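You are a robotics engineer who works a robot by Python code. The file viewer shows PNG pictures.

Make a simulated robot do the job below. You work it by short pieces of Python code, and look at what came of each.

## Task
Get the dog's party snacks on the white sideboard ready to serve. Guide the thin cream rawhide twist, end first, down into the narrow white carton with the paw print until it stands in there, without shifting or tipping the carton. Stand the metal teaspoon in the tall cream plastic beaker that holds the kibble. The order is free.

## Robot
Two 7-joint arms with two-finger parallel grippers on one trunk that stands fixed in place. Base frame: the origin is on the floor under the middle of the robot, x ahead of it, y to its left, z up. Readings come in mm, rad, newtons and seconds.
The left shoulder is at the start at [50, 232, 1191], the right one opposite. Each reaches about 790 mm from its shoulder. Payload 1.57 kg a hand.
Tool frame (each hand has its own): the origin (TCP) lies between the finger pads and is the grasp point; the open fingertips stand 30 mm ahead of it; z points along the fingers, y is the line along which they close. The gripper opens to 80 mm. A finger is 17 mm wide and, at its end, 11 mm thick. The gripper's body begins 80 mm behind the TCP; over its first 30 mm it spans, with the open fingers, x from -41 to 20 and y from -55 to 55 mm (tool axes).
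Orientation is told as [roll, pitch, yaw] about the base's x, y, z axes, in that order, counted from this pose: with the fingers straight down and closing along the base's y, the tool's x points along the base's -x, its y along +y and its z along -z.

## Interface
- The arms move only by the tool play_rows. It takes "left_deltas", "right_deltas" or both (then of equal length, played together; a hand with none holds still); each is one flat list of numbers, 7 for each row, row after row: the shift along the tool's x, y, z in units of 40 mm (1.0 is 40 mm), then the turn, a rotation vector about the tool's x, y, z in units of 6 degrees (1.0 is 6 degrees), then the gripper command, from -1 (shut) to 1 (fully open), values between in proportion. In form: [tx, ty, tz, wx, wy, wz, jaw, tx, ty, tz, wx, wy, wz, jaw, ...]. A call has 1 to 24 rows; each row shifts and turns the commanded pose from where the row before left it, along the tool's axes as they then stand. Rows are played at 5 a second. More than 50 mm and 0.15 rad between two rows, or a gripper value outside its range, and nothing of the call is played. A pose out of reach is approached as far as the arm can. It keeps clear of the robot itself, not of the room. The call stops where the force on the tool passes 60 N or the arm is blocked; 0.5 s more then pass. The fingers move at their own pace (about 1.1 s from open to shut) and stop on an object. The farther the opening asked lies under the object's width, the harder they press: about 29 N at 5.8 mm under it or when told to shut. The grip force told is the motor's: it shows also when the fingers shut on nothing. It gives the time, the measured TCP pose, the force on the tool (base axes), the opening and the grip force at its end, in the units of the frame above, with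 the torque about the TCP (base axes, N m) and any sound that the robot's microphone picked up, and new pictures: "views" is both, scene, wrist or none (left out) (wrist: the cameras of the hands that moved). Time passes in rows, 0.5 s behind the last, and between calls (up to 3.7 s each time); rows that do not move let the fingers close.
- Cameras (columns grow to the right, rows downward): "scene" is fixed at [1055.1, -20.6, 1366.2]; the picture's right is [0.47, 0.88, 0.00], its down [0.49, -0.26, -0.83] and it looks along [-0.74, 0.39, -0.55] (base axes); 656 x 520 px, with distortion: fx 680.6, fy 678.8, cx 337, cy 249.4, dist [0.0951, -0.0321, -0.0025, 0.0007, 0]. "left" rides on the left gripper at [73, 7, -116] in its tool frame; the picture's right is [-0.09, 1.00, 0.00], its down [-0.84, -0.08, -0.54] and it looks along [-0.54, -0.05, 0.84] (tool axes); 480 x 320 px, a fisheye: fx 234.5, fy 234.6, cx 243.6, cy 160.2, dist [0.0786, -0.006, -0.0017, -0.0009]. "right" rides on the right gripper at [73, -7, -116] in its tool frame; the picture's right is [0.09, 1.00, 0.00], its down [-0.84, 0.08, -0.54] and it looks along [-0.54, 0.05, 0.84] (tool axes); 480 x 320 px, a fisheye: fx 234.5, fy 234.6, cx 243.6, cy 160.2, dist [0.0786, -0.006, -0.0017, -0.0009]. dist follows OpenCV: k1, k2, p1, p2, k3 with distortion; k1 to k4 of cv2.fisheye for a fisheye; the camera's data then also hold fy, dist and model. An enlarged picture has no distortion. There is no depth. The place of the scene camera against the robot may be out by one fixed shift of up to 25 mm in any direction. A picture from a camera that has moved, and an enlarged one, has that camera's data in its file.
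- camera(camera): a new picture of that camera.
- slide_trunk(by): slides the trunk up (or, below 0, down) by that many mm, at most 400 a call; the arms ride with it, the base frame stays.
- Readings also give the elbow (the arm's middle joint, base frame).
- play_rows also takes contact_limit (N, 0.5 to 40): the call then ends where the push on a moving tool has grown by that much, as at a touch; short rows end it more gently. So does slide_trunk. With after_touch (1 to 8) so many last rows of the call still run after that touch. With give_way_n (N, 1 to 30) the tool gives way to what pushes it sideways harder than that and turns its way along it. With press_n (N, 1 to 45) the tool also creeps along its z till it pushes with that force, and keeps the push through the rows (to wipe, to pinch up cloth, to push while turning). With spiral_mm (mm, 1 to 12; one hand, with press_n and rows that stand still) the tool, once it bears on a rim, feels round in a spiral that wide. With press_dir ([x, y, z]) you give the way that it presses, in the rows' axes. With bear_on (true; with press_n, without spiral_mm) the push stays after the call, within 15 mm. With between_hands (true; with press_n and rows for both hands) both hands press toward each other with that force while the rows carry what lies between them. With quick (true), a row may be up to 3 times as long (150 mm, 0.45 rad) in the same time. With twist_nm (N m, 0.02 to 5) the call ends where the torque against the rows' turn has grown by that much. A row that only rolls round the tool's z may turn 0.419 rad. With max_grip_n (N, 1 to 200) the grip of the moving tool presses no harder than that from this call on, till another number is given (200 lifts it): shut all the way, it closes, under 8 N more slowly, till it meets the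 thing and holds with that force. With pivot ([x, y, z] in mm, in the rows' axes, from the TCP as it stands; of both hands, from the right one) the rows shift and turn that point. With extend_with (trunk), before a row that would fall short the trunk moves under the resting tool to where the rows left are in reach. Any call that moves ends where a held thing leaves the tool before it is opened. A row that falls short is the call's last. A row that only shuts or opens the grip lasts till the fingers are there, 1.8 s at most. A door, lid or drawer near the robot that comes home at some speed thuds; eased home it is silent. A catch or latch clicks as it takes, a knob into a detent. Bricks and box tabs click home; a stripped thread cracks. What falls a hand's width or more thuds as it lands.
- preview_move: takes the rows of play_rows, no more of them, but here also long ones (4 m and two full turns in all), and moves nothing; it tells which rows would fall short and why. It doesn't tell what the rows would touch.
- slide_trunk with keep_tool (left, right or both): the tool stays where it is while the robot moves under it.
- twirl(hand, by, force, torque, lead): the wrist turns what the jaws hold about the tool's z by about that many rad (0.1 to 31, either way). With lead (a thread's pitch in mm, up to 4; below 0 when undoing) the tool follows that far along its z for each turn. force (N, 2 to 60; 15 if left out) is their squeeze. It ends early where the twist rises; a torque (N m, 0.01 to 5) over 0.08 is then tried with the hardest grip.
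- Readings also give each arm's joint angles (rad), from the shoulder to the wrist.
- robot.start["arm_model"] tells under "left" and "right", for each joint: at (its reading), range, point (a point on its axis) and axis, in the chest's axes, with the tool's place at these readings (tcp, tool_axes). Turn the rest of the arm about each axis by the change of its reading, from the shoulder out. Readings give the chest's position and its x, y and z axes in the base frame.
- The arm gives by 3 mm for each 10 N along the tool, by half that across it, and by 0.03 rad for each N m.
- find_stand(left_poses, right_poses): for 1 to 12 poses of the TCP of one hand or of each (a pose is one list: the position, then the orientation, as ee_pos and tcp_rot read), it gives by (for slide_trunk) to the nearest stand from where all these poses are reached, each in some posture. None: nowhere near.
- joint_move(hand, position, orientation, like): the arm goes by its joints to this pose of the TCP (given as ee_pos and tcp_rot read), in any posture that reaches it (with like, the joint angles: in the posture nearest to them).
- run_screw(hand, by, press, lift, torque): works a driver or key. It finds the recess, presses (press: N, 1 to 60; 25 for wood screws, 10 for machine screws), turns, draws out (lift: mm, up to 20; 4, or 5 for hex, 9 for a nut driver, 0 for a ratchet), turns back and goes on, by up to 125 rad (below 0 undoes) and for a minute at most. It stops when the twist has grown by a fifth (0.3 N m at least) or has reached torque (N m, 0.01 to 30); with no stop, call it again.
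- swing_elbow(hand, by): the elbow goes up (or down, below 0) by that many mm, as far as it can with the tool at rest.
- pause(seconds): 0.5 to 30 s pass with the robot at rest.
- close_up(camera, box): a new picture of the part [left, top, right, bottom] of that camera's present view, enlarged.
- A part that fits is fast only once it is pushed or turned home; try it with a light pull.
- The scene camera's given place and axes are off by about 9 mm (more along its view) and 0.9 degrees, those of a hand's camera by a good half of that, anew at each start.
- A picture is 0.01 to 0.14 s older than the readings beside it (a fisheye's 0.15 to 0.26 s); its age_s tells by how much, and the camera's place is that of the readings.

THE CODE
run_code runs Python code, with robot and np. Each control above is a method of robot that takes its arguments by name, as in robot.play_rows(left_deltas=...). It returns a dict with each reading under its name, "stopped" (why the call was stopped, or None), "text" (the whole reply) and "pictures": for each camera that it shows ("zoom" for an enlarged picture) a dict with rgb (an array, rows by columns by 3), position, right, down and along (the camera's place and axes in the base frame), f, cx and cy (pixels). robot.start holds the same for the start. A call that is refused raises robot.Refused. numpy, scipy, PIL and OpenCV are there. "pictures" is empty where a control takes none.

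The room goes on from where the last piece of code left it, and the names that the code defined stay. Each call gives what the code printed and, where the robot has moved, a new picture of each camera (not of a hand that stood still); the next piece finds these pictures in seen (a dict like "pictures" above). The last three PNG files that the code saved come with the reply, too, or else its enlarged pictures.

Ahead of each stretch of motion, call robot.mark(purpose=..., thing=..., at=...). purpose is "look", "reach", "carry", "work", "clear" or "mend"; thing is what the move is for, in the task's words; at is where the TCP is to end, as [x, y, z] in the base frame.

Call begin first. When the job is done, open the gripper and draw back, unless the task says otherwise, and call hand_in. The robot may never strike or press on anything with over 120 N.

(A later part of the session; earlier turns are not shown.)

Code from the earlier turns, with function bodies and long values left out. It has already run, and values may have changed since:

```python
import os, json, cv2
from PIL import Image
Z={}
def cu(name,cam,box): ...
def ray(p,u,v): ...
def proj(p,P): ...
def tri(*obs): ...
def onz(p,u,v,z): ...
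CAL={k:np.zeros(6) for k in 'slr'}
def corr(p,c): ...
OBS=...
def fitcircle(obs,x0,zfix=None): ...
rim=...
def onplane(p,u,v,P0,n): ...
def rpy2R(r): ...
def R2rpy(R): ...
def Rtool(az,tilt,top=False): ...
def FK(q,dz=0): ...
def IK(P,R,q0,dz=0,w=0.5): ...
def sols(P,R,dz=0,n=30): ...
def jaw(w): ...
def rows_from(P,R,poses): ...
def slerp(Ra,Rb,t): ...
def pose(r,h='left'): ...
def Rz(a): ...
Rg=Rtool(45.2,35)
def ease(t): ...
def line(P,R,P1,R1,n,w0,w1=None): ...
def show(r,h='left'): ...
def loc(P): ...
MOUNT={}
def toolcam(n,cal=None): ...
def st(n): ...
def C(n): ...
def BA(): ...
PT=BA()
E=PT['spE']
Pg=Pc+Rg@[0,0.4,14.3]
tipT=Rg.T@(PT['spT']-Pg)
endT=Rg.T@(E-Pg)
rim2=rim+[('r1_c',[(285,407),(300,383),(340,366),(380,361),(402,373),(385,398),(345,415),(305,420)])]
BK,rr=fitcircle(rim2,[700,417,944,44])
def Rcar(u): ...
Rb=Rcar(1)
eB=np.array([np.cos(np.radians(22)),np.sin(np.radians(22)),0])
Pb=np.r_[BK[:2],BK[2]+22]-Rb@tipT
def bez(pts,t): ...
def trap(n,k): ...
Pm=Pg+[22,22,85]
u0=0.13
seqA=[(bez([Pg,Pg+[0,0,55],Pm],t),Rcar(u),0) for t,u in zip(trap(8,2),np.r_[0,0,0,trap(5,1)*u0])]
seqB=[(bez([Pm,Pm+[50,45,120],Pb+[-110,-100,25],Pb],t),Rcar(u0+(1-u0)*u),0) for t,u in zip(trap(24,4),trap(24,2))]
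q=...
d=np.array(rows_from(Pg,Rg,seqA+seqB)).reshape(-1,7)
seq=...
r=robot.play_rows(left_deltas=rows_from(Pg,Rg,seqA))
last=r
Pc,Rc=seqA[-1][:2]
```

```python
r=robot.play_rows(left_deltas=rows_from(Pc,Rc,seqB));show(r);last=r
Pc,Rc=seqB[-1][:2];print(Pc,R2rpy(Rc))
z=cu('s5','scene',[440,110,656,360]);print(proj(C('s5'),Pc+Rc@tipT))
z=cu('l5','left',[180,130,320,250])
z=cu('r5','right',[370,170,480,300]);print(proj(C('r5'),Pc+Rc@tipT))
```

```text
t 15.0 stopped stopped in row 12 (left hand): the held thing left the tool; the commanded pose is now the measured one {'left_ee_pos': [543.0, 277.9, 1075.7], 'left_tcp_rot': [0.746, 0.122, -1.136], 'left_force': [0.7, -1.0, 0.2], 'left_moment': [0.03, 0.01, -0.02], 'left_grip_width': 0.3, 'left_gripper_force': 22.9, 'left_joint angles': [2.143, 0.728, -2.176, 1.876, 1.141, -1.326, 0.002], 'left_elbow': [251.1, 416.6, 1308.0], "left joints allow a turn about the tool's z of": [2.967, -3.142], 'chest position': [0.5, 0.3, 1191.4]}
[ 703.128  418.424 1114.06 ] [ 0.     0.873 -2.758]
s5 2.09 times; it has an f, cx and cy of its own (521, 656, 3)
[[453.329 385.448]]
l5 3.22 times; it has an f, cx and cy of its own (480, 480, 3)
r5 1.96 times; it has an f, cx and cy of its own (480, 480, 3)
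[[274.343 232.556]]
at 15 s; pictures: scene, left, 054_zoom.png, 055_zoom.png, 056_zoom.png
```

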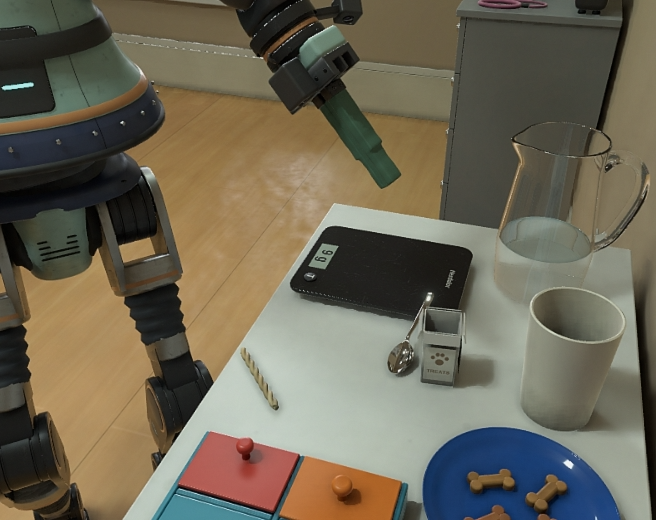

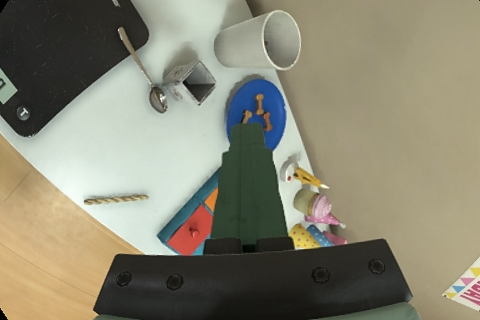

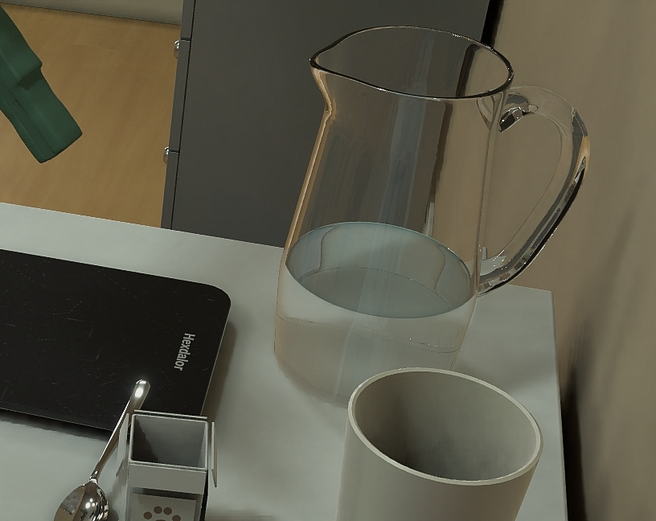

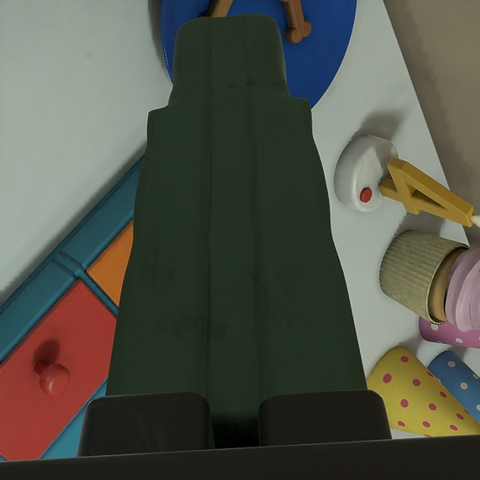

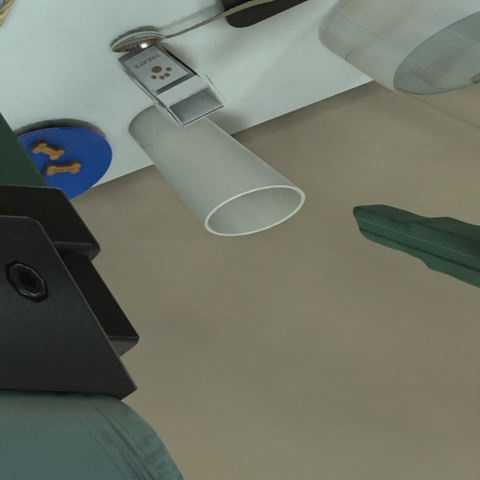

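```python
print(last['text'])
cu('s6_carton','scene',[385,295,495,400])
cu('s6_sp','scene',[365,282,475,385])
cu('l6_sp','left',[105,18,225,122])
```

```text
time: 15.0
left_ee_pos: [543.0, 277.9, 1075.7]
left_tcp_rot: [0.746, 0.122, -1.136]
left_force: [0.7, -1.0, 0.2]
left_moment: [0.03, 0.01, -0.02]
left_grip_width: 0.3
left_gripper_force: 22.9
left_joint angles: [2.143, 0.728, -2.176, 1.876, 1.141, -1.326, 0.002]
left_elbow: [251.1, 416.6, 1308.0]
right_ee_pos: [387.6, -150.4, 1109.7]
right_tcp_rot: [0.0, 0.001, 0.001]
right_force: [0.1, -0.3, 0.7]
right_moment: [-0.02, 0.03, 0.01]
right_grip_width: 79.9
right_gripper_force: 0.0
right_joint angles: [1.812, 0.698, -1.415, 1.892, -1.292, 1.801, -1.899]
right_elbow: [280.6, -408.0, 1251.0]
left joints allow a turn about the tool's z of: [2.967, -3.142]
trunk travel left (down, up): [-359.0, 84.0]
chest position: [0.5, 0.3, 1191.4]
chest axes: [[1.0, 0.0, 0.0], [0.0, 1.0, -0.0001], [0.0, 0.0001, 1.0]]
heard: thud
stopped in row 12 (left hand): the held thing left the tool; the commanded pose is now the measured one
s6_carton 4.96 times; it has an f, cx and cy of its own (521, 656, 3)
s6_sp 5.06 times; it has an f, cx and cy of its own (521, 656, 3)
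l6_sp 3.15 times; it has an f, cx and cy of its own (480, 480, 3)
at 15 s; pictures: 058_zoom.png, 059_zoom.png, 060_zoom.png
```

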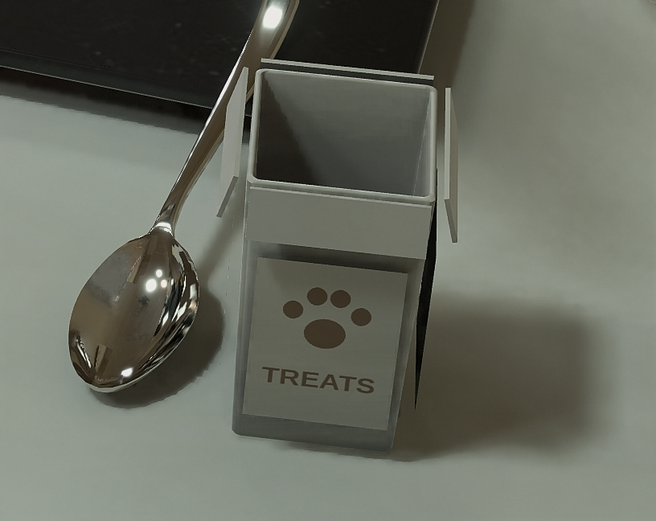

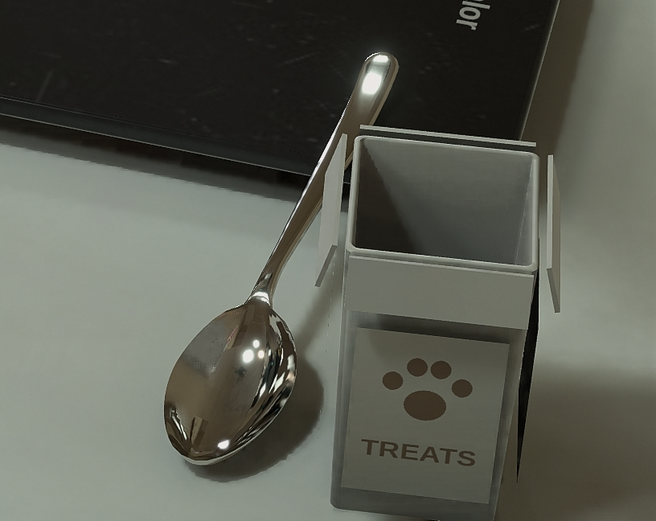

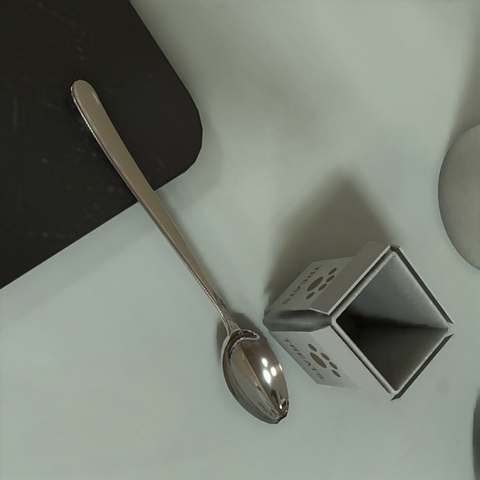

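```python
cu('l6_c','left',[158,52,222,112])
cu('r6_sp','right',[398,150,470,210])
cu('l6_b','left',[245,5,310,75])
```

```text
l6_c 6.65 times; it has an f, cx and cy of its own (480, 480, 3)
r6_sp 3.60 times; it has an f, cx and cy of its own (480, 480, 3)
l6_b 5.25 times; it has an f, cx and cy of its own (480, 480, 3)
at 15 s; pictures: 061_zoom.png, 062_zoom.png, 063_zoom.png
```

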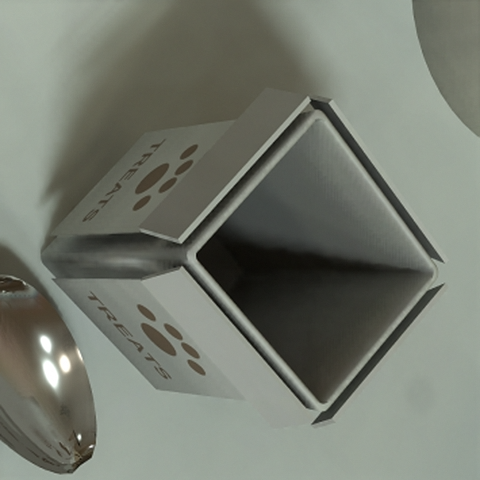

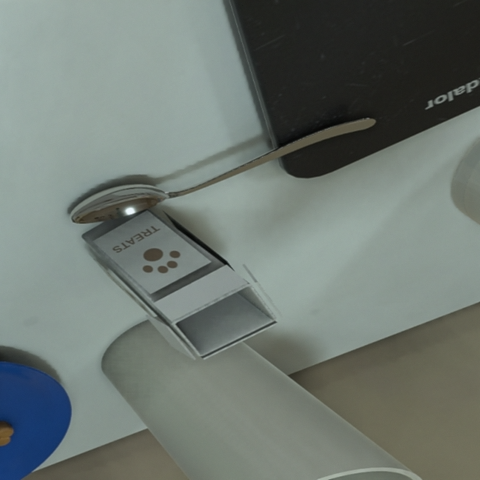

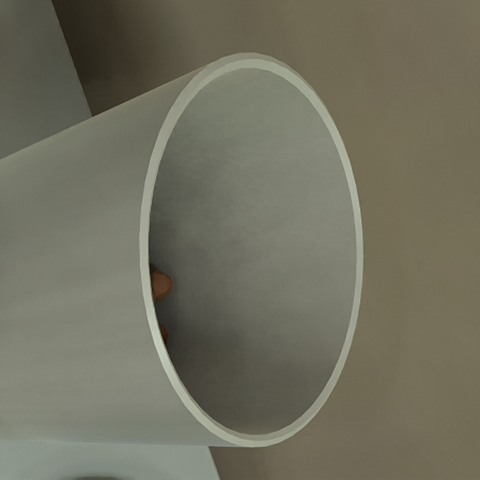

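```python
old=np.array([onz(C('s_carton'),*q,895.3) for q in [(201,84),(381,87),(399,204),(211,200)]])
new=np.array([onz(C('s6_carton'),*q,895.3) for q in [(256,68),(435,86),(437,202),(249,183)]])
def yaw(c): v=(c[1]-c[0])+(c[2]-c[3]);w=(c[3]-c[0])+(c[2]-c[1]);return (np.degrees(np.arctan2(v[1],v[0]))+np.degrees(np.arctan2(w[1],w[0]))+90)/2
print(old.mean(0),yaw(old),new.mean(0),yaw(new),new.mean(0)-old.mean(0));print(new)
OBS['n1']=[('s6_carton',256,68),('l6_c',184,256),('r6_sp',248,287)]
OBS['n2']=[('s6_carton',435,86),('l6_c',318,107),('r6_sp',277,322)]
OBS['n3']=[('s6_carton',437,202),('l6_c',439,273),('r6_sp',202,358)]
OBS['n4']=[('s6_carton',249,183),('l6_c',321,412)]
OBS['E2']=[('s6_sp',385,53),('l6_sp',77,82),('r6_sp',376,123)]
OBS['N2']=[('s6_sp',260,298),('l6_sp',232,328),('r6_sp',170,195)]
OBS['T2']=[('s6_sp',190,461),('l6_sp',281,419),('r6_sp',72,219)]
PT=BA()
E2=PT['E2'];d2=PT['N2']-E2;d2[2]=0;d2/=np.linalg.norm(d2);n2=np.array([-d2[1],d2[0],0]);print(d2,np.degrees(np.arctan2(d2[1],d2[0])))
def loc2(P): return np.round([(P-E2)@d2,(P-E2)@n2,P[2]],1)
for q in [(376,123),(360,125),(340,130),(320,136),(300,143),(276,154),(250,165),(220,178),(190,190),(170,195)]: print(q,loc2(onplane(C('r6_sp'),*q,E2,n2)))
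print('scale edge',[loc2(onz(C('l6_sp'),*q,839)) for q in [(0,290),(100,226),(160,188),(188,169),(202,140),(195,105),(128,0)]])
o,d=ray(C('l6_b'),160,285)
for t in range(300,420,10): p=o+d*t;print(p.round(),np.linalg.norm(p[:2]-BK[:2]).round())
```

```text
[603.811 323.006 895.3  ] 60.940342716649475 [605.776 333.65  895.3  ] 54.30331695875545 [ 1.965 10.644  0.   ]
[[577.916 329.285 895.3  ]
 [601.182 361.001 895.3  ]
 [633.583 338.149 895.3  ]
 [610.424 306.164 895.3  ]]
{'s': array([-4.071,  9.495, -5.091,  0.005, -0.008, -0.01 ]), 'l': array([-2.357,  0.372, -2.428, -0.004, -0.002,  0.   ]), 'r': array([ 0.145,  0.454, -1.548, -0.006, -0.003, -0.001])} {'l': array([ 0.712,  0.448,  0.354, -0.001,  0.001,  0.001]), 'l1': array([ 0.727, -0.044, -0.227,  0.   ,  0.001,  0.   ]), 'r': array([ 0.054,  0.594,  0.166, -0.001,  0.   , -0.   ]), 'r1': array([-0.207, -0.275,  0.052,  0.001, -0.   , -0.   ]), 'l6': array([-0.157,  0.852, -0.707, -0.001, -0.001, -0.002]), 'r6': array([ 0.109,  0.019,  0.073,  0.   , -0.   ,  0.   ])} [29.99   8.181 40.845] ['s1_f', 's_lf', 's_rf'] [ 0.264  0.143 -0.21  -0.02  -0.352 -0.417 -0.172  0.057  0.384] cost 49.27116193947962
twA [475.1 149.7 824.9] [0.8 0.7 1. ]
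twB [575.  149.8 824.1] [1.  0.8 1.2]
spE [421.1 165.7 822.1] [0.8 0.6 1. ]
spT [519.4 264.6 831.5] [1.  0.8 1.2]
spN [487.2 232.6 832.4] [0.8 0.7 1. ]
c1 [577.4 315.4 894.9] [0.9 0.9 1.1]
c2 [596.2 351.1 895.2] [1.  0.9 1.1]
c3 [630.8 331.6 895.8] [1.  1.  1.2]
c4 [612.1 296.  895.7] [1.  0.9 1.1]
n1 [579.  329.  895.7] [1.  0.9 1.2]
n2 [602.2 360.9 896.1] [1.  1.  1.3]
n3 [633.6 338.4 895.5] [1.  1.1 1.3]
n4 [610.5 306.3 895.2] [1.  1.  1.3]
E2 [502.7 392.6 846.1] [1.1 1.1 1.4]
N2 [562.1 321.5 839.2] [1.  1.1 1.4]
T2 [591.3 286.9 828.2] [1.  1.  1.4]
[ 0.641 -0.767  0.   ] -50.104054730355806
(376, 123) [ -0.3   0.  845.9]
(360, 125) [  4.7  -0.  843.3]
(340, 130) [ 12.3  -0.  841.5]
(320, 136) [ 20.5  -0.  840.2]
(300, 143) [ 29.3  -0.  839.6]
(276, 154) [ 41.3  -0.  840.3]
(250, 165) [ 54.   -0.  840.6]
(220, 178) [ 69.  -0. 841.]
(190, 190) [ 83.9  -0.  840.9]
(170, 195) [ 92.7  -0.  839. ]
scale edge [array([ 43.1, -62. , 839. ]), array([ 39.5, -20.1, 839. ]), array([ 37.3,   7.3, 839. ]), array([ 35.8,  21. , 839. ]), array([ 29.5,  32.1, 839. ]), array([ 18.7,  36.9, 839. ]), array([-16. ,  34.4, 839. ])]
[646. 390. 968.] 62.0
[652. 393. 961.] 54.0
[659. 396. 955.] 47.0
[666. 399. 948.] 40.0
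[672. 402. 941.] 32.0
[679. 405. 934.] 25.0
[686. 408. 927.] 18.0
[693. 411. 921.] 11.0
[699. 414. 914.] 4.0
[706. 417. 907.] 5.0
[713. 420. 900.] 12.0
[719. 423. 893.] 19.0
at 15 s; pictures: none, as the robot has not moved
```

```python
r=robot.pause(seconds=1.0);show(r);last=r
cu('s7_sp','scene',[365,282,475,385])
cu('l7_sp','left',[108,22,180,118])
cu('r7_sp','right',[405,150,458,192])
print(sorted(os.listdir('.')))
```

```text
t 16.0 stopped None {'left_ee_pos': [543.0, 277.9, 1075.7], 'left_tcp_rot': [0.748, 0.122, -1.135], 'left_force': [0.4, 0.6, -0.1], 'left_mean force': [0.16, 0.08, 0.15], 'left_moment': [0.0, -0.01, 0.04], 'left_grip_width': 0.3, 'left_gripper_force': 22.9, 'left_joint angles': [2.143, 0.728, -2.176, 1.878, 1.138, -1.328, 0.007], 'left_elbow': [251.1, 416.6, 1308.0], 'chest position': [0.5, 0.2, 1191.4]}
s7_sp 5.06 times; it has an f, cx and cy of its own (521, 656, 3)
l7_sp 3.83 times; it has an f, cx and cy of its own (480, 480, 3)
r7_sp 5.12 times; it has an f, cx and cy of its own (480, 480, 3)
['.link', '.mark', '.new', '.shown', 'now.json', 'pics', 'printed.txt']
at 16 s; pictures: scene, 065_zoom.png, 066_zoom.png, 067_zoom.png
```

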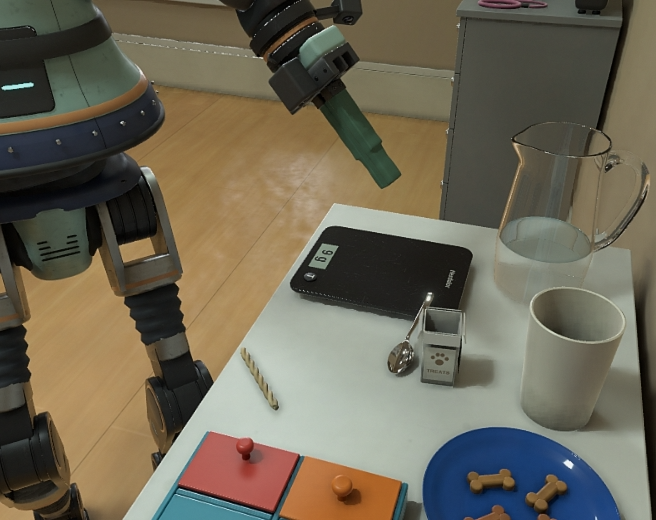

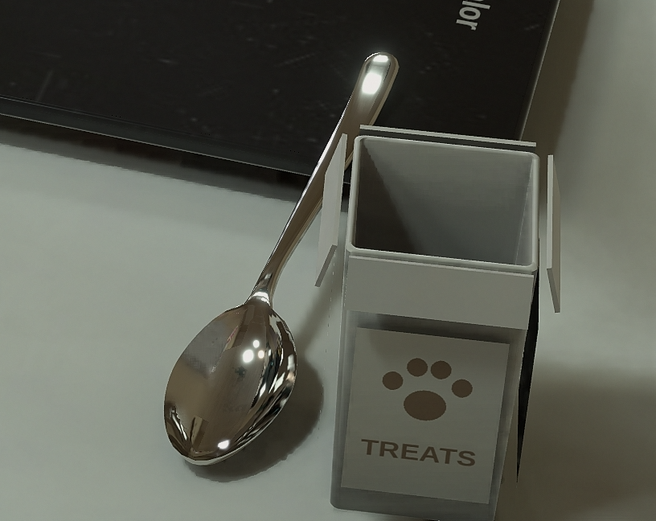

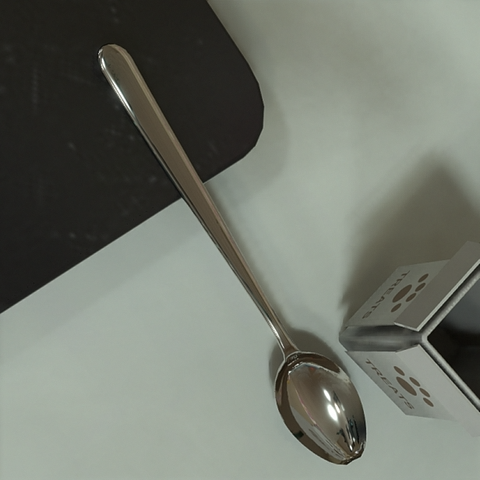

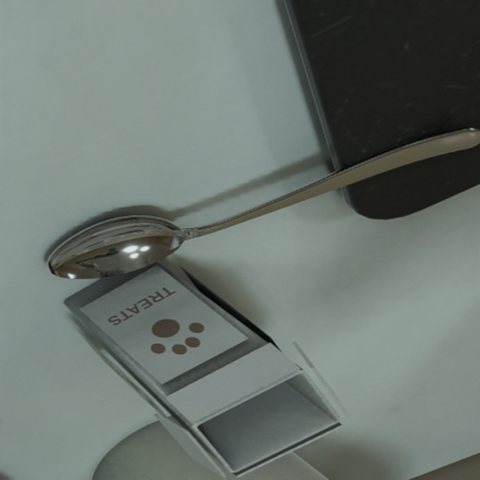

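```python
fs=sorted(f for f in os.listdir('pics') if 'left' in f and f.endswith('.png'));print(fs)
ims=[Image.open('pics/'+f).convert('RGB').crop((225,115,275,205)).resize((400,720),Image.LANCZOS) for f in fs if f[:3] in('044','050')]
o=Image.new('RGB',(800,720))
for i,m in enumerate(ims):o.paste(m,(400*i,0))
o.save('cmp.png')
```

```text
['000_left.png', '001_left.png', '022_left.png', '025_left.png', '030_left.png', '037_left.png', '042_left.png', '047_left.png', '049_left.png', '052_left.png', '057_left.png', '068_left.png']
at 16 s; pictures: cmp.png
```

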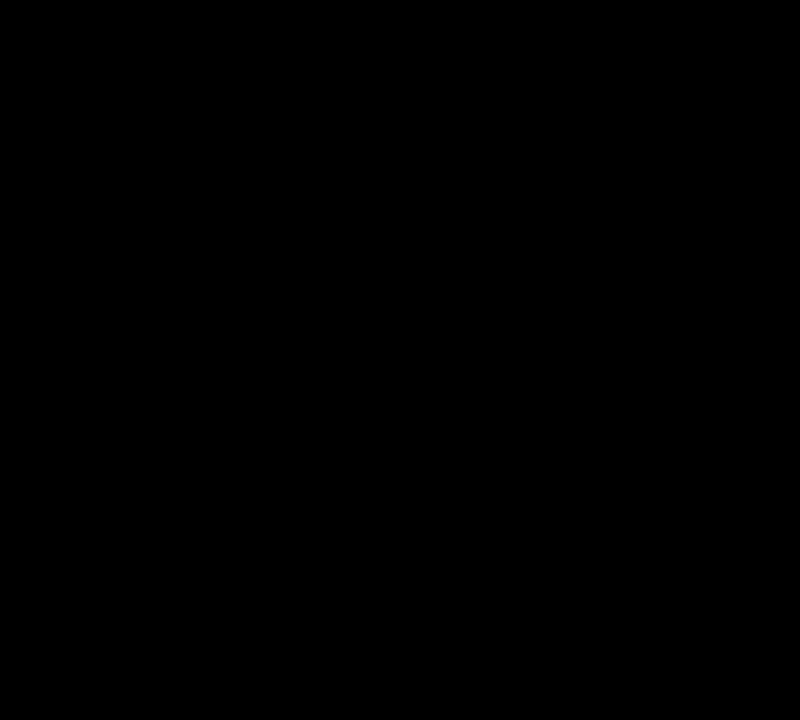

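```python
ims=[Image.open('pics/'+f).convert('RGB').crop((225,115,275,205)).resize((400,720),Image.LANCZOS) for f in fs if f[:3] in('047','052')]
o=Image.new('RGB',(800,720))
for i,m in enumerate(ims):o.paste(m,(400*i,0))
o.save('cmp.png')
```

```text
at 16 s; pictures: cmp.png
```

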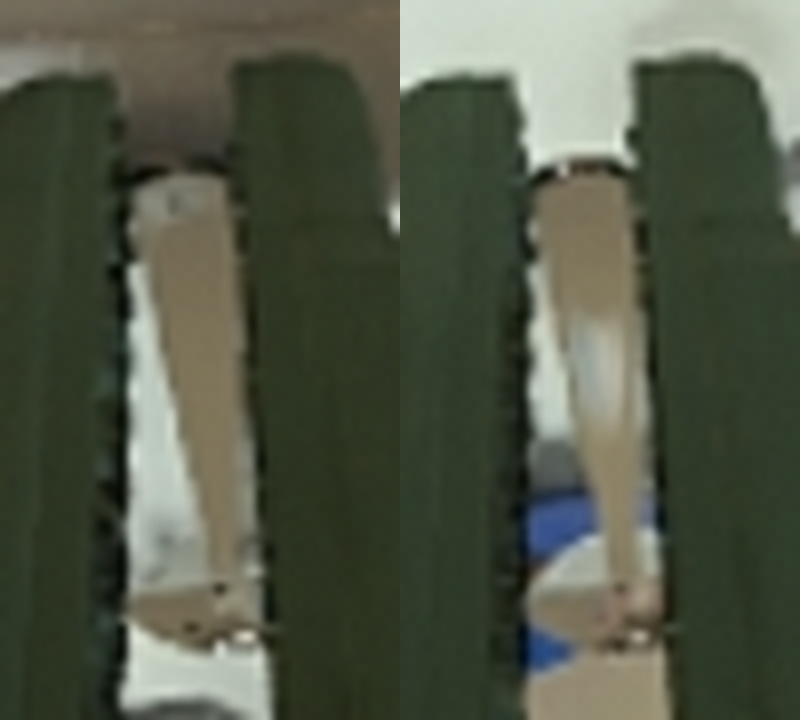

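```python
def handcam(P,R,k='l'):
    q=dict(Z[k+'0']);q['position']=P+R@MOUNT[k][0];q['right'],q['down'],q['along']=(R@MOUNT[k][1]).T
    return corr(q,CAL[k])
c52=handcam(np.array([436.3,181.0,925.6]),rpy2R([0.289,-0.585,0.237]))
Image.open('pics/052_left.png').convert('RGB').crop((350,80,480,240)).resize((650,800),Image.LANCZOS).save('jug.png')
print('spout',tri((C('s_jug'),263,92),(c52,434,190)))
print('rim centre',tri((C('s_jug'),385,93),(c52,443,208)))
print('base',fitcircle([('s_jug',[(222,420),(235,448),(265,472),(300,485)]),('r_scale',[(189,420),(205,388),(240,365),(280,358),(205,448)])],[520,560,820,55]))
Rg2=Rtool(-50.1,22)
G2=E2+d2*55;G2[2]=840.6
Pg2=G2-Rg2@[0,0,17.5]
print('TCP',Pg2,'low corner',loc2(Pg2+Rg2@[8.5,0,30]),'wrist',Pg2-210*Rg2[:,2],'cam',Pg2+Rg2@[73,7,-116])
print(IK(Pg2,Rg2,np.array(last['left_joint angles'])))
for nm,q in (('l7_sp',[(104,75),(133,60),(142,135),(165,120),(181,197),(204,181),(213,242),(229,229),(240,281),(252,272),(270,325),(280,318)]),):
    print([loc2(onz(C(nm),*p,840.5)).tolist() for p in q])
```

```text
spout (array([ 491.9,  498.5, 1007.7]), [19.4, 19.4])
rim centre (array([ 521.5,  547.5, 1028.2]), [2.1, 2.1])
base (array([522. , 552.8, 823.1,  58.6]), array([-0.5, -0.6,  0. , -0.9, -1.9,  2.4,  1.5, -1.4,  1.4]))
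TCP [533.808 355.385 856.826] low corner [ 51.8  -0.  825.8] wrist [ 483.346  415.736 1051.534] cam [467.888 445.137 937.033]
(array([ 1.456,  0.985, -1.891,  1.261,  1.925, -0.855, -0.758]), np.float64(0.008650530072031173))
[[5.0, -5.7, 840.5], [4.4, 3.9, 840.5], [21.0, -6.1, 840.5], [20.0, 2.3, 840.5], [38.7, -6.7, 840.5], [37.7, 2.2, 840.5], [52.9, -6.2, 840.5], [51.9, 0.5, 840.5], [65.9, -5.9, 840.5], [65.3, -0.9, 840.5], [81.2, -5.6, 840.5], [81.0, -1.4, 840.5]]
at 16 s; pictures: jug.png
```

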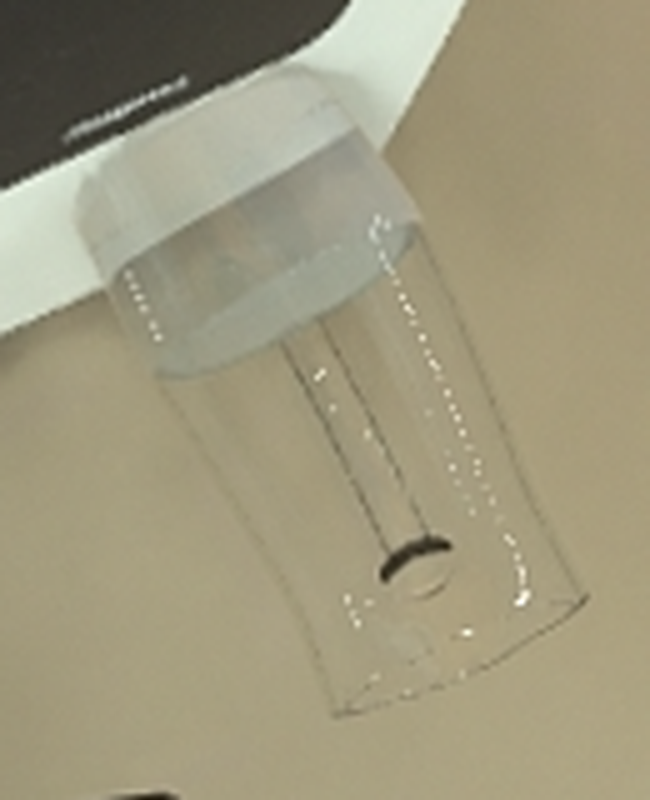

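```python
print('spout',onz(C('s_jug'),263,92,1030))
for n in ('l6_sp','l7_sp'): print(n,Z[n]['position'],Z[n]['along'])
OBS['E2']=[('s7_sp',385,53),('l7_sp',104,46),('r6_sp',376,123)]
OBS['N2']=[('s7_sp',260,298),('l7_sp',290,349),('r7_sp',188,234)]
OBS['T2']=[('s7_sp',190,461),('l7_sp',354,460),('r7_sp',49,267)]
PT=BA()
E2=PT['E2'];d2=PT['N2']-E2;d2[2]=0;d2/=np.linalg.norm(d2);n2=np.array([-d2[1],d2[0],0]);print(d2,np.degrees(np.arctan2(d2[1],d2[0])))
print('scene',[loc2(onz(C('s7_sp'),*q,z)).tolist() for q,z in [((369,95),841),((352,125),840),((315,187),840.6),((297,222),841),((278,258),841)]])
print('left',[loc2(onplane(C('l7_sp'),*q,E2,n2)).tolist() for q in [(118,67),(153,128),(192,189),(221,235),(246,277),(275,322)]])
print('right',[loc2(onplane(C('r7_sp'),*q,E2,n2)).tolist() for q in [(440,146),(400,157),(338,180),(300,196),(260,211),(220,226)]])
cu('s7_h','scene',[395,288,445,348])
cu('l7_h','left',[125,45,165,92])
cu('r7_h','right',[418,155,448,185])
```

```text
spout [ 492.454  494.173 1030.   ]
l6_sp [ 449.3  301.2 1171.6] [ 0.677 -0.187 -0.712]
l7_sp [ 449.1  301.6 1172.1] [ 0.679 -0.189 -0.71 ]
{'s': array([-4.023,  9.523, -3.872,  0.005, -0.008, -0.01 ]), 'l': array([-2.713,  0.177, -1.649, -0.005, -0.   ,  0.003]), 'r': array([ 0.074,  0.211, -1.356, -0.007, -0.003, -0.   ])} {'l': array([ 0.342,  0.565,  0.093, -0.001,  0.001, -0.   ]), 'l1': array([ 0.632, -0.019, -0.419,  0.   ,  0.001, -0.   ]), 'r': array([ 0.09 ,  0.463,  0.199, -0.001,  0.   ,  0.   ]), 'r1': array([-0.158, -0.362,  0.097,  0.001, -0.   , -0.   ]), 'l6': array([-0.594,  0.369,  0.151, -0.   , -0.001, -0.001]), 'r6': array([-0.109, -0.125, -0.095,  0.   , -0.   , -0.   ]), 'l7': array([ 0.379, -0.302,  0.02 , -0.   , -0.   ,  0.001]), 'r7': array([-0.082,  0.302, -0.153, -0.001,  0.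   ,  0.   ])} [30.03  8.18 40.76] ['s1_f', 's_lf', 's_rf'] [ 0.159  0.178 -0.039 -0.078 -0.484 -0.433 -0.138  0.249  0.372] cost 38.931471919645894
twA [475.  149.7 825.1] [0.8 0.7 1. ]
twB [574.9 149.7 824.5] [0.9 0.8 1.2]
spE [421.1 165.8 822.3] [0.8 0.6 1. ]
spT [519.4 264.4 832. ] [0.9 0.8 1.2]
spN [487.1 232.5 832.8] [0.8 0.7 1. ]
c1 [577.3 315.  895.3] [0.9 0.8 1.1]
c2 [596.1 350.6 895.7] [0.9 0.9 1.1]
c3 [630.6 331.1 896.3] [1.  0.9 1.2]
c4 [611.9 295.6 896.1] [1.  0.9 1.1]
n1 [579.  329.  896.1] [0.9 0.9 1.3]
n2 [602.1 360.7 896.4] [0.9 1.  1.3]
n3 [633.5 338.1 895.9] [0.9 1.  1.4]
n4 [610.4 306.4 895.5] [1.  0.9 1.3]
E2 [502.1 391.9 846.3] [1.  1.  1.4]
N2 [559.7 320.7 837.9] [0.9 0.9 1.3]
T2 [588.6 285.5 827.4] [0.9 0.8 1.3]
[ 0.629 -0.778  0.   ] -51.055857522103956
scene [[11.3, 0.4, 841.0], [23.3, -0.1, 840.0], [50.7, -0.6, 840.6], [65.3, -0.2, 841.0], [79.6, -0.0, 841.0]]
left [[5.3, -0.0, 845.5], [21.0, 0.0, 842.3], [38.4, 0.0, 842.2], [52.5, -0.0, 841.9], [66.0, -0.0, 840.1], [81.5, -0.0, 840.2]]
right [[10.5, 0.0, 843.1], [21.8, 0.0, 841.1], [41.7, 0.0, 840.4], [54.8, -0.0, 840.8], [68.3, 0.0, 840.4], [82.0, 0.0, 840.0]]
s7_h 8.67 times; it has an f, cx and cy of its own (521, 656, 3)
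l7_h 7.64 times; it has an f, cx and cy of its own (480, 480, 3)
r7_h 7.64 times; it has an f, cx and cy of its own (480, 480, 3)
at 16 s; pictures: 069_zoom.png, 070_zoom.png, 071_zoom.png
```

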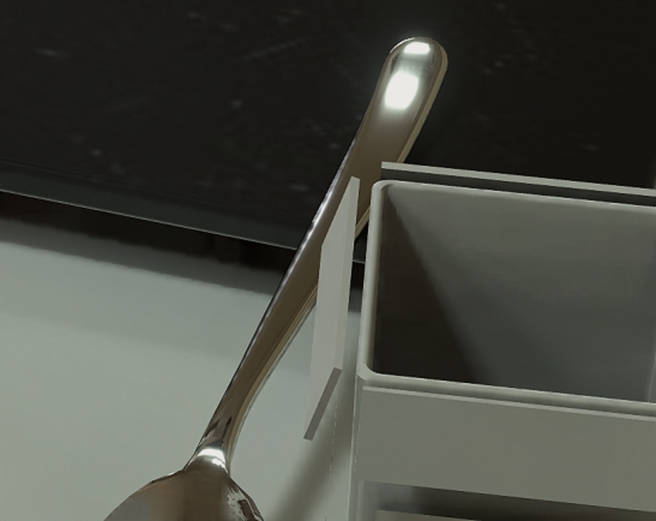

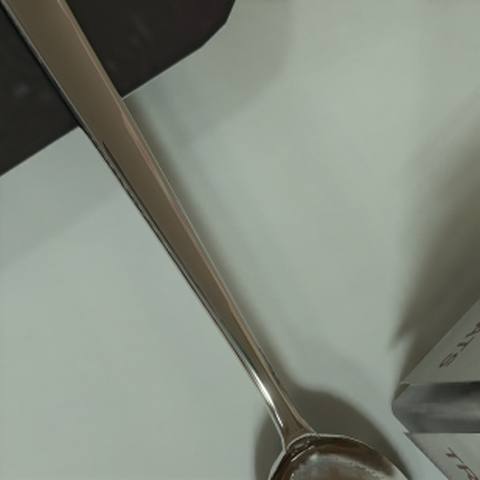

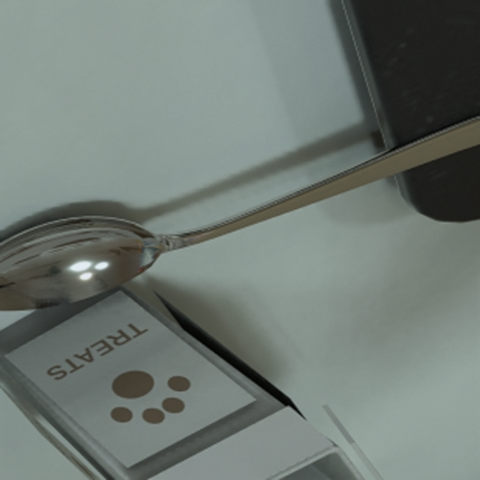

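```python
def cyl(P,c,r,zt):
    a=np.linalg.norm(P[:2]-c)-r;b=P[2]-zt
    return max(a,b) if min(a,b)<0 else np.hypot(a,b)
def jugd(P): return min(cyl(P,np.array([522,552.]),58,1032),np.linalg.norm(P-[494,496,1026])-6,cyl(P,np.array([565,630.]),25,1020))
def bkd(P): return cyl(P,BK[:2],44,944.5)
SPH=[([73,7,-125],26)]+[([0,0,-z],42) for z in (120,150,180,210)]+[([x,y,-z],3) for x in(-41,20) for y in(-55,0,55) for z in (80,110)]
def clear(seq,q):
    m=[1e9,1e9,1e9];emax=0
    for p,R_,w in seq:
        q,e=IK(np.array(p),R_,q);pts=FK(q)[2];emax=max(e,emax)
        S=[(p+R_@np.array(c,float),r) for c,r in SPH]+[(pts[3]+(pts[5]-pts[3])*t,45) for t in np.linspace(0,1,6)]
        m=[min(m[0],min(jugd(c)-r for c,r in S)),min(m[1],min(bkd(c)-r for c,r in S)),min(m[2],min(c[2]-r for c,r in S))]
    return dict(jug=round(m[0]),beaker=round(m[1]),lowest=round(m[2]),q=q.round(2),err=round(emax,1))
Rg2=Rtool(-51,20)
G2=E2+d2*54;G2[2]=840.8
Pg2=G2-Rg2@[0,0,17]
print('TCP',Pg2,'low corner',loc2(Pg2+Rg2@[8.5,0,30]))
print('scale edge',[loc2(onz(C('l7_h'),*q,837)) for q in [(0,177),(78,127),(125,96),(200,48)]])
Pc,Rc=pose(last)
Pn=Pg2-32*Rg2[:,2]
seq=[(bez([Pc,Pn+[0,-10,90],Pn],t),slerp(Rc,Rg2,ease(min(1,(i+1)/10))),min(26,5*(i+1))) for i,t in enumerate(trap(12,3))]
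print(clear(seq+[(Pg2,Rg2,0)],np.array(last['left_joint angles'])))
d=np.array(rows_from(Pc,Rc,seq)).reshape(-1,7);print(np.radians(np.linalg.norm(d[:,3:6],axis=1)*6).max())
print(robot.preview_move(left_deltas=rows_from(Pc,Rc,seq+[(Pg2,Rg2,26)]))['text'])
```

```text
TCP [532.382 354.45  856.775] low corner [ 50.5  -0.  825.7]
scale edge [array([ 40.8, -17.3, 837. ]), array([ 39.4,  -2.8, 837. ]), array([ 38.4,   6.2, 837. ]), array([ 36.9,  21. , 837. ])]
{'jug': 29, 'beaker': 78, 'lowest': 922, 'q': array([ 1.55,  0.95, -2.03,  1.26,  1.98, -0.84, -0.77]), 'err': np.float64(0.0)}
0.13114123836413832
every row is in reach
at 16 s; pictures: scene
```

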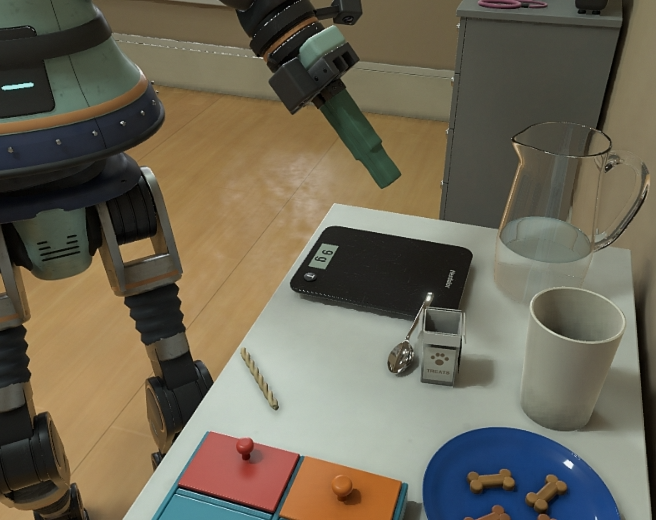

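```python
seq=[(bez([Pc,Pn+[5,-30,80],Pn],t),slerp(Rc,Rg2,ease(min(1,(i+1)/11))),min(26,14+3*i)) for i,t in enumerate(trap(12,3))]
print(clear(seq+[(Pg2,Rg2,0)],np.array(last['left_joint angles'])))
robot.mark(purpose='mend',thing='metal teaspoon',at=Pg2.tolist())
r=robot.play_rows(left_deltas=rows_from(Pc,Rc,seq));show(r);last=r
Pc,Rc=seq[-1][:2];print(Pc,R2rpy(Rc))
cu('s8','scene',[380,245,490,365])
cu('l8','left',[200,90,300,190])
cu('r8','right',[405,150,475,210])
```

```text
{'jug': 32, 'beaker': 78, 'lowest': 922, 'q': array([ 1.54,  0.95, -2.02,  1.26,  1.98, -0.84, -0.77]), 'err': np.float64(0.0)}
t 18.8 stopped None {'left_ee_pos': [526.0, 361.5, 887.0], 'left_tcp_rot': [-0.002, -0.348, -0.886], 'left_force': [-0.7, 0.0, 0.4], 'left_moment': [-0.02, 0.0, 0.01], 'left_grip_width': 26.1, 'left_gripper_force': 0.1, 'left_joint angles': [1.62, 1.014, -2.019, 1.328, 1.953, -0.911, -0.735], 'left_elbow': [220.9, 473.4, 1188.3], "left joints allow a turn about the tool's z of": [2.269, -3.84], 'chest position': [0.5, 0.2, 1191.3]}
[525.494 362.956 886.845] [ 0.    -0.349 -0.89 ]
s8 4.34 times; it has an f, cx and cy of its own (521, 656, 3)
l8 4.63 times; it has an f, cx and cy of its own (480, 480, 3)
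r8 3.55 times; it has an f, cx and cy of its own (480, 480, 3)
at 19 s; pictures: scene, left, 075_zoom.png, 076_zoom.png, 077_zoom.png
```

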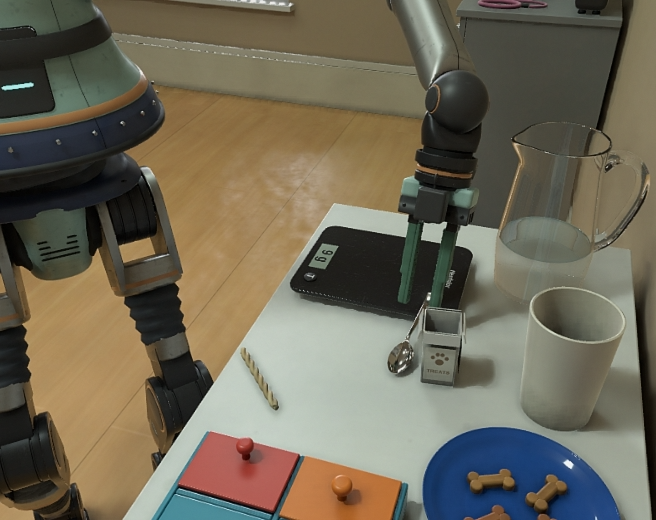

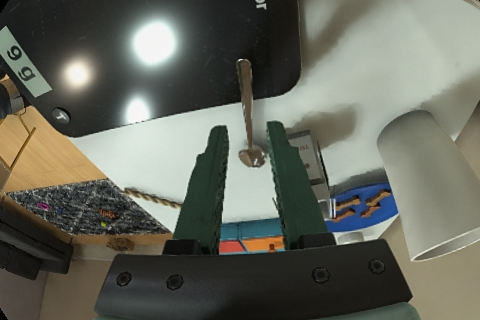

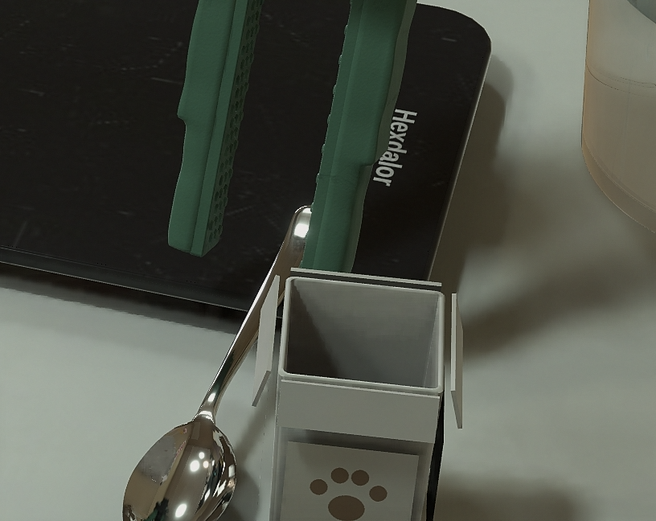

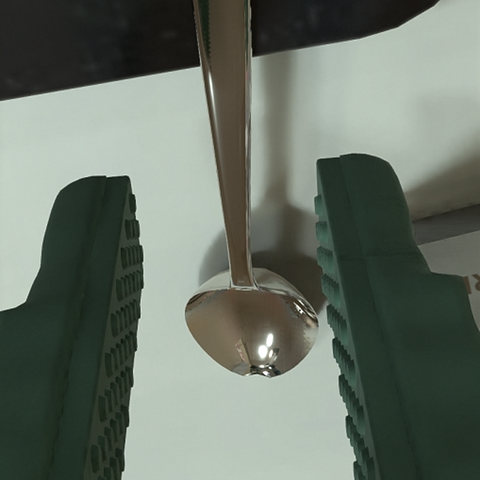

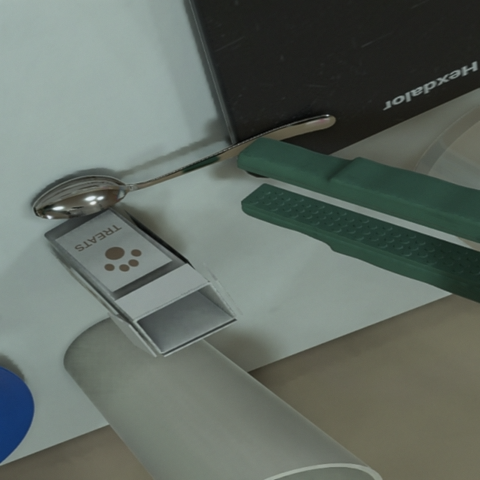

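```python
P8,R8=pose(last)
def tooled(n,P,R):
    q=toolcam(n);q['position']=P+R@q['position']
    for k in('right','down','along'): q[k]=R@q[k]
    return q
c8=tooled('l8',P8,Rc)
for q,z in [((226,62),840.8),((230,130),840.8),((235,200),840.5),((244,287),838.5),((261,374),827.5),((130,78),838.5),((320,45),838.5)]:
    p=onz(c8,*q,z);print(q,Rc.T@(p-P8),loc2(p))
for q in [(128,177),(317,159)]:
    o,d=ray(toolcam('l8'),*q);print(o+d*(30-o[2])/d[2])
```

```text
(226, 62) [19.971  1.768 41.896] [ 34.3   1.2 840.8]
(230, 130) [ 7.239  1.372 46.53 ] [ 47.8   0.8 840.8]
(235, 200) [-7.964  1.049 52.383] [ 64.1   0.5 840.5]
(244, 287) [-31.695   1.061  63.149] [ 90.1   0.6 838.5]
(261, 374) [-70.395   2.713  88.94 ] [135.3   2.3 827.5]
(130, 78) [ 17.748 -13.268  45.153] [ 37.5 -13.8 838.5]
(320, 45) [20.481 16.084 44.158] [ 34.5  15.5 838.5]
[  8.054 -13.939  30.   ]
[ 8.285 13.961 30.   ]
at 19 s; pictures: none, as the robot has not moved
```

```python
Pg2=Pc+Rc@[2,1.1,32]
robot.mark(purpose='mend',thing='metal teaspoon',at=Pg2.tolist())
r=robot.play_rows(left_deltas=rows_from(Pc,Rc,line(Pc,Rc,Pg2,Rg2,5,26,20)),contact_limit=4);show(r);last=r
if r['stopped'] is None:
    Pc=Pg2
    r=robot.play_rows(left_deltas=[0,0,0,0,0,0,-1],max_grip_n=14);show(r);last=r
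print(Pg2)
cu('s9','scene',[365,282,475,385])
cu('l9','left',[200,100,300,200])
cu('r9','right',[405,150,465,200])
```

```text
t 20.5 stopped None {'left_ee_pos': [532.2, 356.6, 857.1], 'left_tcp_rot': [-0.004, -0.349, -0.888], 'left_force': [-0.2, 0.4, -0.4], 'left_moment': [0.01, -0.01, 0.04], 'left_grip_width': 20.3, 'left_gripper_force': 0.0, 'left_joint angles': [1.56, 0.953, -2.049, 1.257, 2.0, -0.84, -0.775], 'left_elbow': [235.0, 460.7, 1178.2], "left joints allow a turn about the tool's z of": [2.269, -4.014], 'chest position': [-0.1, 0.3, 1189.1]}
t 22.0 stopped None {'left_ee_pos': [532.3, 356.5, 857.1], 'left_tcp_rot': [-0.004, -0.349, -0.888], 'left_force': [0.4, 0.9, 0.1], 'left_mean force': [0.24, 0.01, -0.03], 'left_moment': [0.03, -0.02, 0.0], 'left_grip_width': 6.1, 'left_gripper_force': 15.2, 'left_joint angles': [1.56, 0.951, -2.049, 1.257, 2.0, -0.84, -0.775], 'left_elbow': [235.0, 460.7, 1178.2], "left joints allow a turn about the tool's z of": [2.269, -4.014], 'chest position': [-0.2, 0.3, 1189.1]}
[532.054 356.603 856.091]
s9 5.06 times; it has an f, cx and cy of its own (521, 656, 3)
l9 4.66 times; it has an f, cx and cy of its own (480, 480, 3)
r9 4.36 times; it has an f, cx and cy of its own (480, 480, 3)
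at 22 s; pictures: scene, left, 081_zoom.png, 082_zoom.png, 083_zoom.png
```

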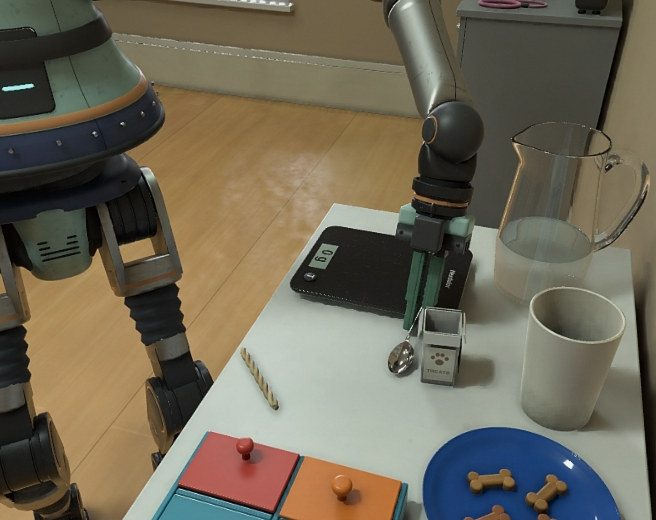

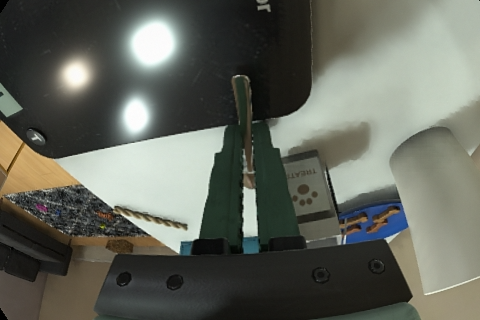

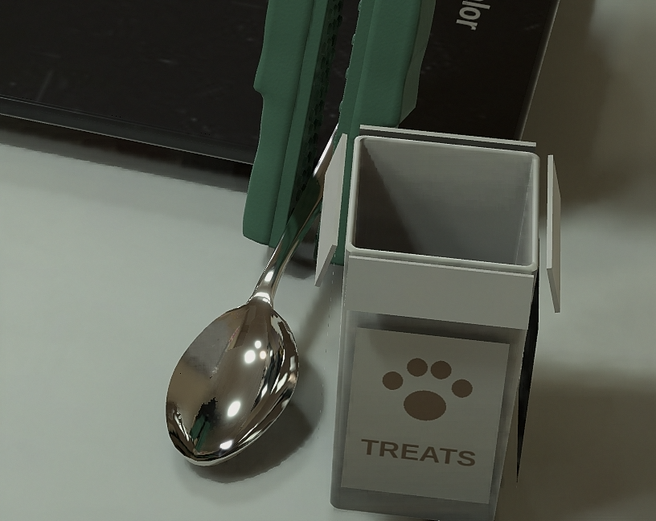

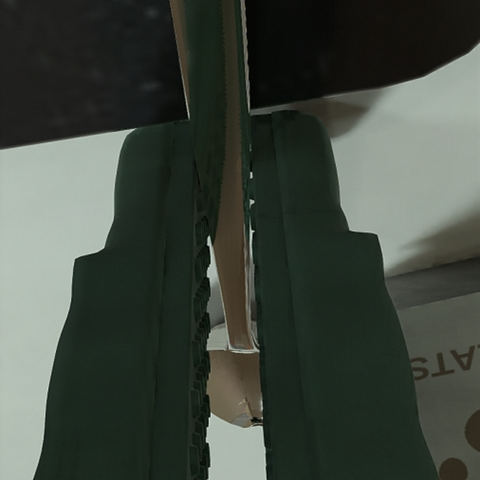

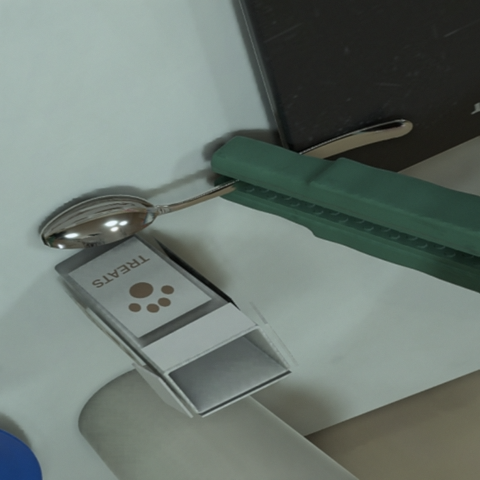

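```python
Pg2m=np.array(last['left_ee_pos'])
tipT=Rg2.T@(PT['T2']+[1,1,0]-Pg2m);endT=Rg2.T@(E2-Pg2m);print(tipT,endT)
def Rc2(u): return Rtool(-51-107*u**1.25,20-75*(1-(1-u)**1.25))
T0=Pg2+Rg2@tipT
us=np.r_[0,trap(21,3)];ts=trap(22,1)
seqA=[]
for u,t in zip(us,ts):
    R_=Rc2(u);tip=bez([T0,T0+[-22,-22,55],[530,275,865],[535,305,880]],t);seqA.append((tip-R_@tipT,R_,0))
Rb=Rc2(1)
Tb=np.r_[BK[:2],BK[2]+16]+eB*5
seqB=[(bez([[535,305,880],[545,345,975],[630,415,985],Tb],t)-Rb@tipT,Rb,0) for t in trap(13,3)]
for p,R_,w in (seqA+seqB)[::2]: print(p.round(),(p+R_@tipT).round(),(p+R_@endT).round())
print(clear(seqA+seqB,np.array(last['left_joint angles'])))
d=np.array(rows_from(Pg2,Rg2,seqA+seqB)).reshape(-1,7);print(np.radians(np.linalg.norm(d[:,3:6],axis=1)*6).max(),np.linalg.norm(d[:,:3],axis=1).max()*40)
print(robot.preview_move(left_deltas=rows_from(Pg2,Rg2,(seqA+seqB)[::2]+[(seqB[-1][0]-[0,0,130],Rb,0)]))['text'])
```

```text
[-74.841   0.438  58.837] [47.444 -1.174 -5.726]
[530. 355. 860.] [588. 285. 830.] [500. 391. 849.]
[527. 350. 879.] [581. 280. 843.] [498. 387. 871.]
[533. 347. 902.] [574. 277. 853.] [508. 388. 902.]
[541. 343. 922.] [566. 275. 860.] [524. 386. 930.]
[549. 335. 938.] [559. 275. 865.] [541. 379. 954.]
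[554. 325. 950.] [552. 276. 868.] [555. 367. 973.]
[555. 313. 959.] [546. 279. 870.] [564. 351. 987.]
[551. 303. 964.] [541. 283. 872.] [567. 334. 998.]
[544. 297. 968.] [537. 289. 874.] [ 563.  319. 1006.]
[535. 296. 971.] [535. 295. 876.] [ 555.  310. 1012.]
[530. 301. 974.] [535. 303. 879.] [ 551.  312. 1016.]
[531. 306. 982.] [536. 308. 887.] [ 551.  316. 1024.]
[ 539.  323. 1012.] [544. 325. 917.] [ 560.  333. 1054.]
[ 564.  352. 1046.] [569. 354. 951.] [ 585.  362. 1088.]
[ 600.  381. 1063.] [605. 382. 968.] [ 621.  390. 1105.]
[ 643.  404. 1067.] [648. 406. 971.] [ 664.  413. 1109.]
[ 683.  416. 1060.] [688. 418. 965.] [ 704.  426. 1102.]
[ 700.  418. 1055.] [705. 420. 960.] [ 721.  428. 1097.]
{'jug': 36, 'beaker': 79, 'lowest': 925, 'q': array([ 2.01,  0.63, -2.51,  1.16,  1.14, -0.56, -1.76]), 'err': np.float64(0.0)}
0.13681520431284527 26.198900349559366
every row is in reach
at 22 s; pictures: scene
```

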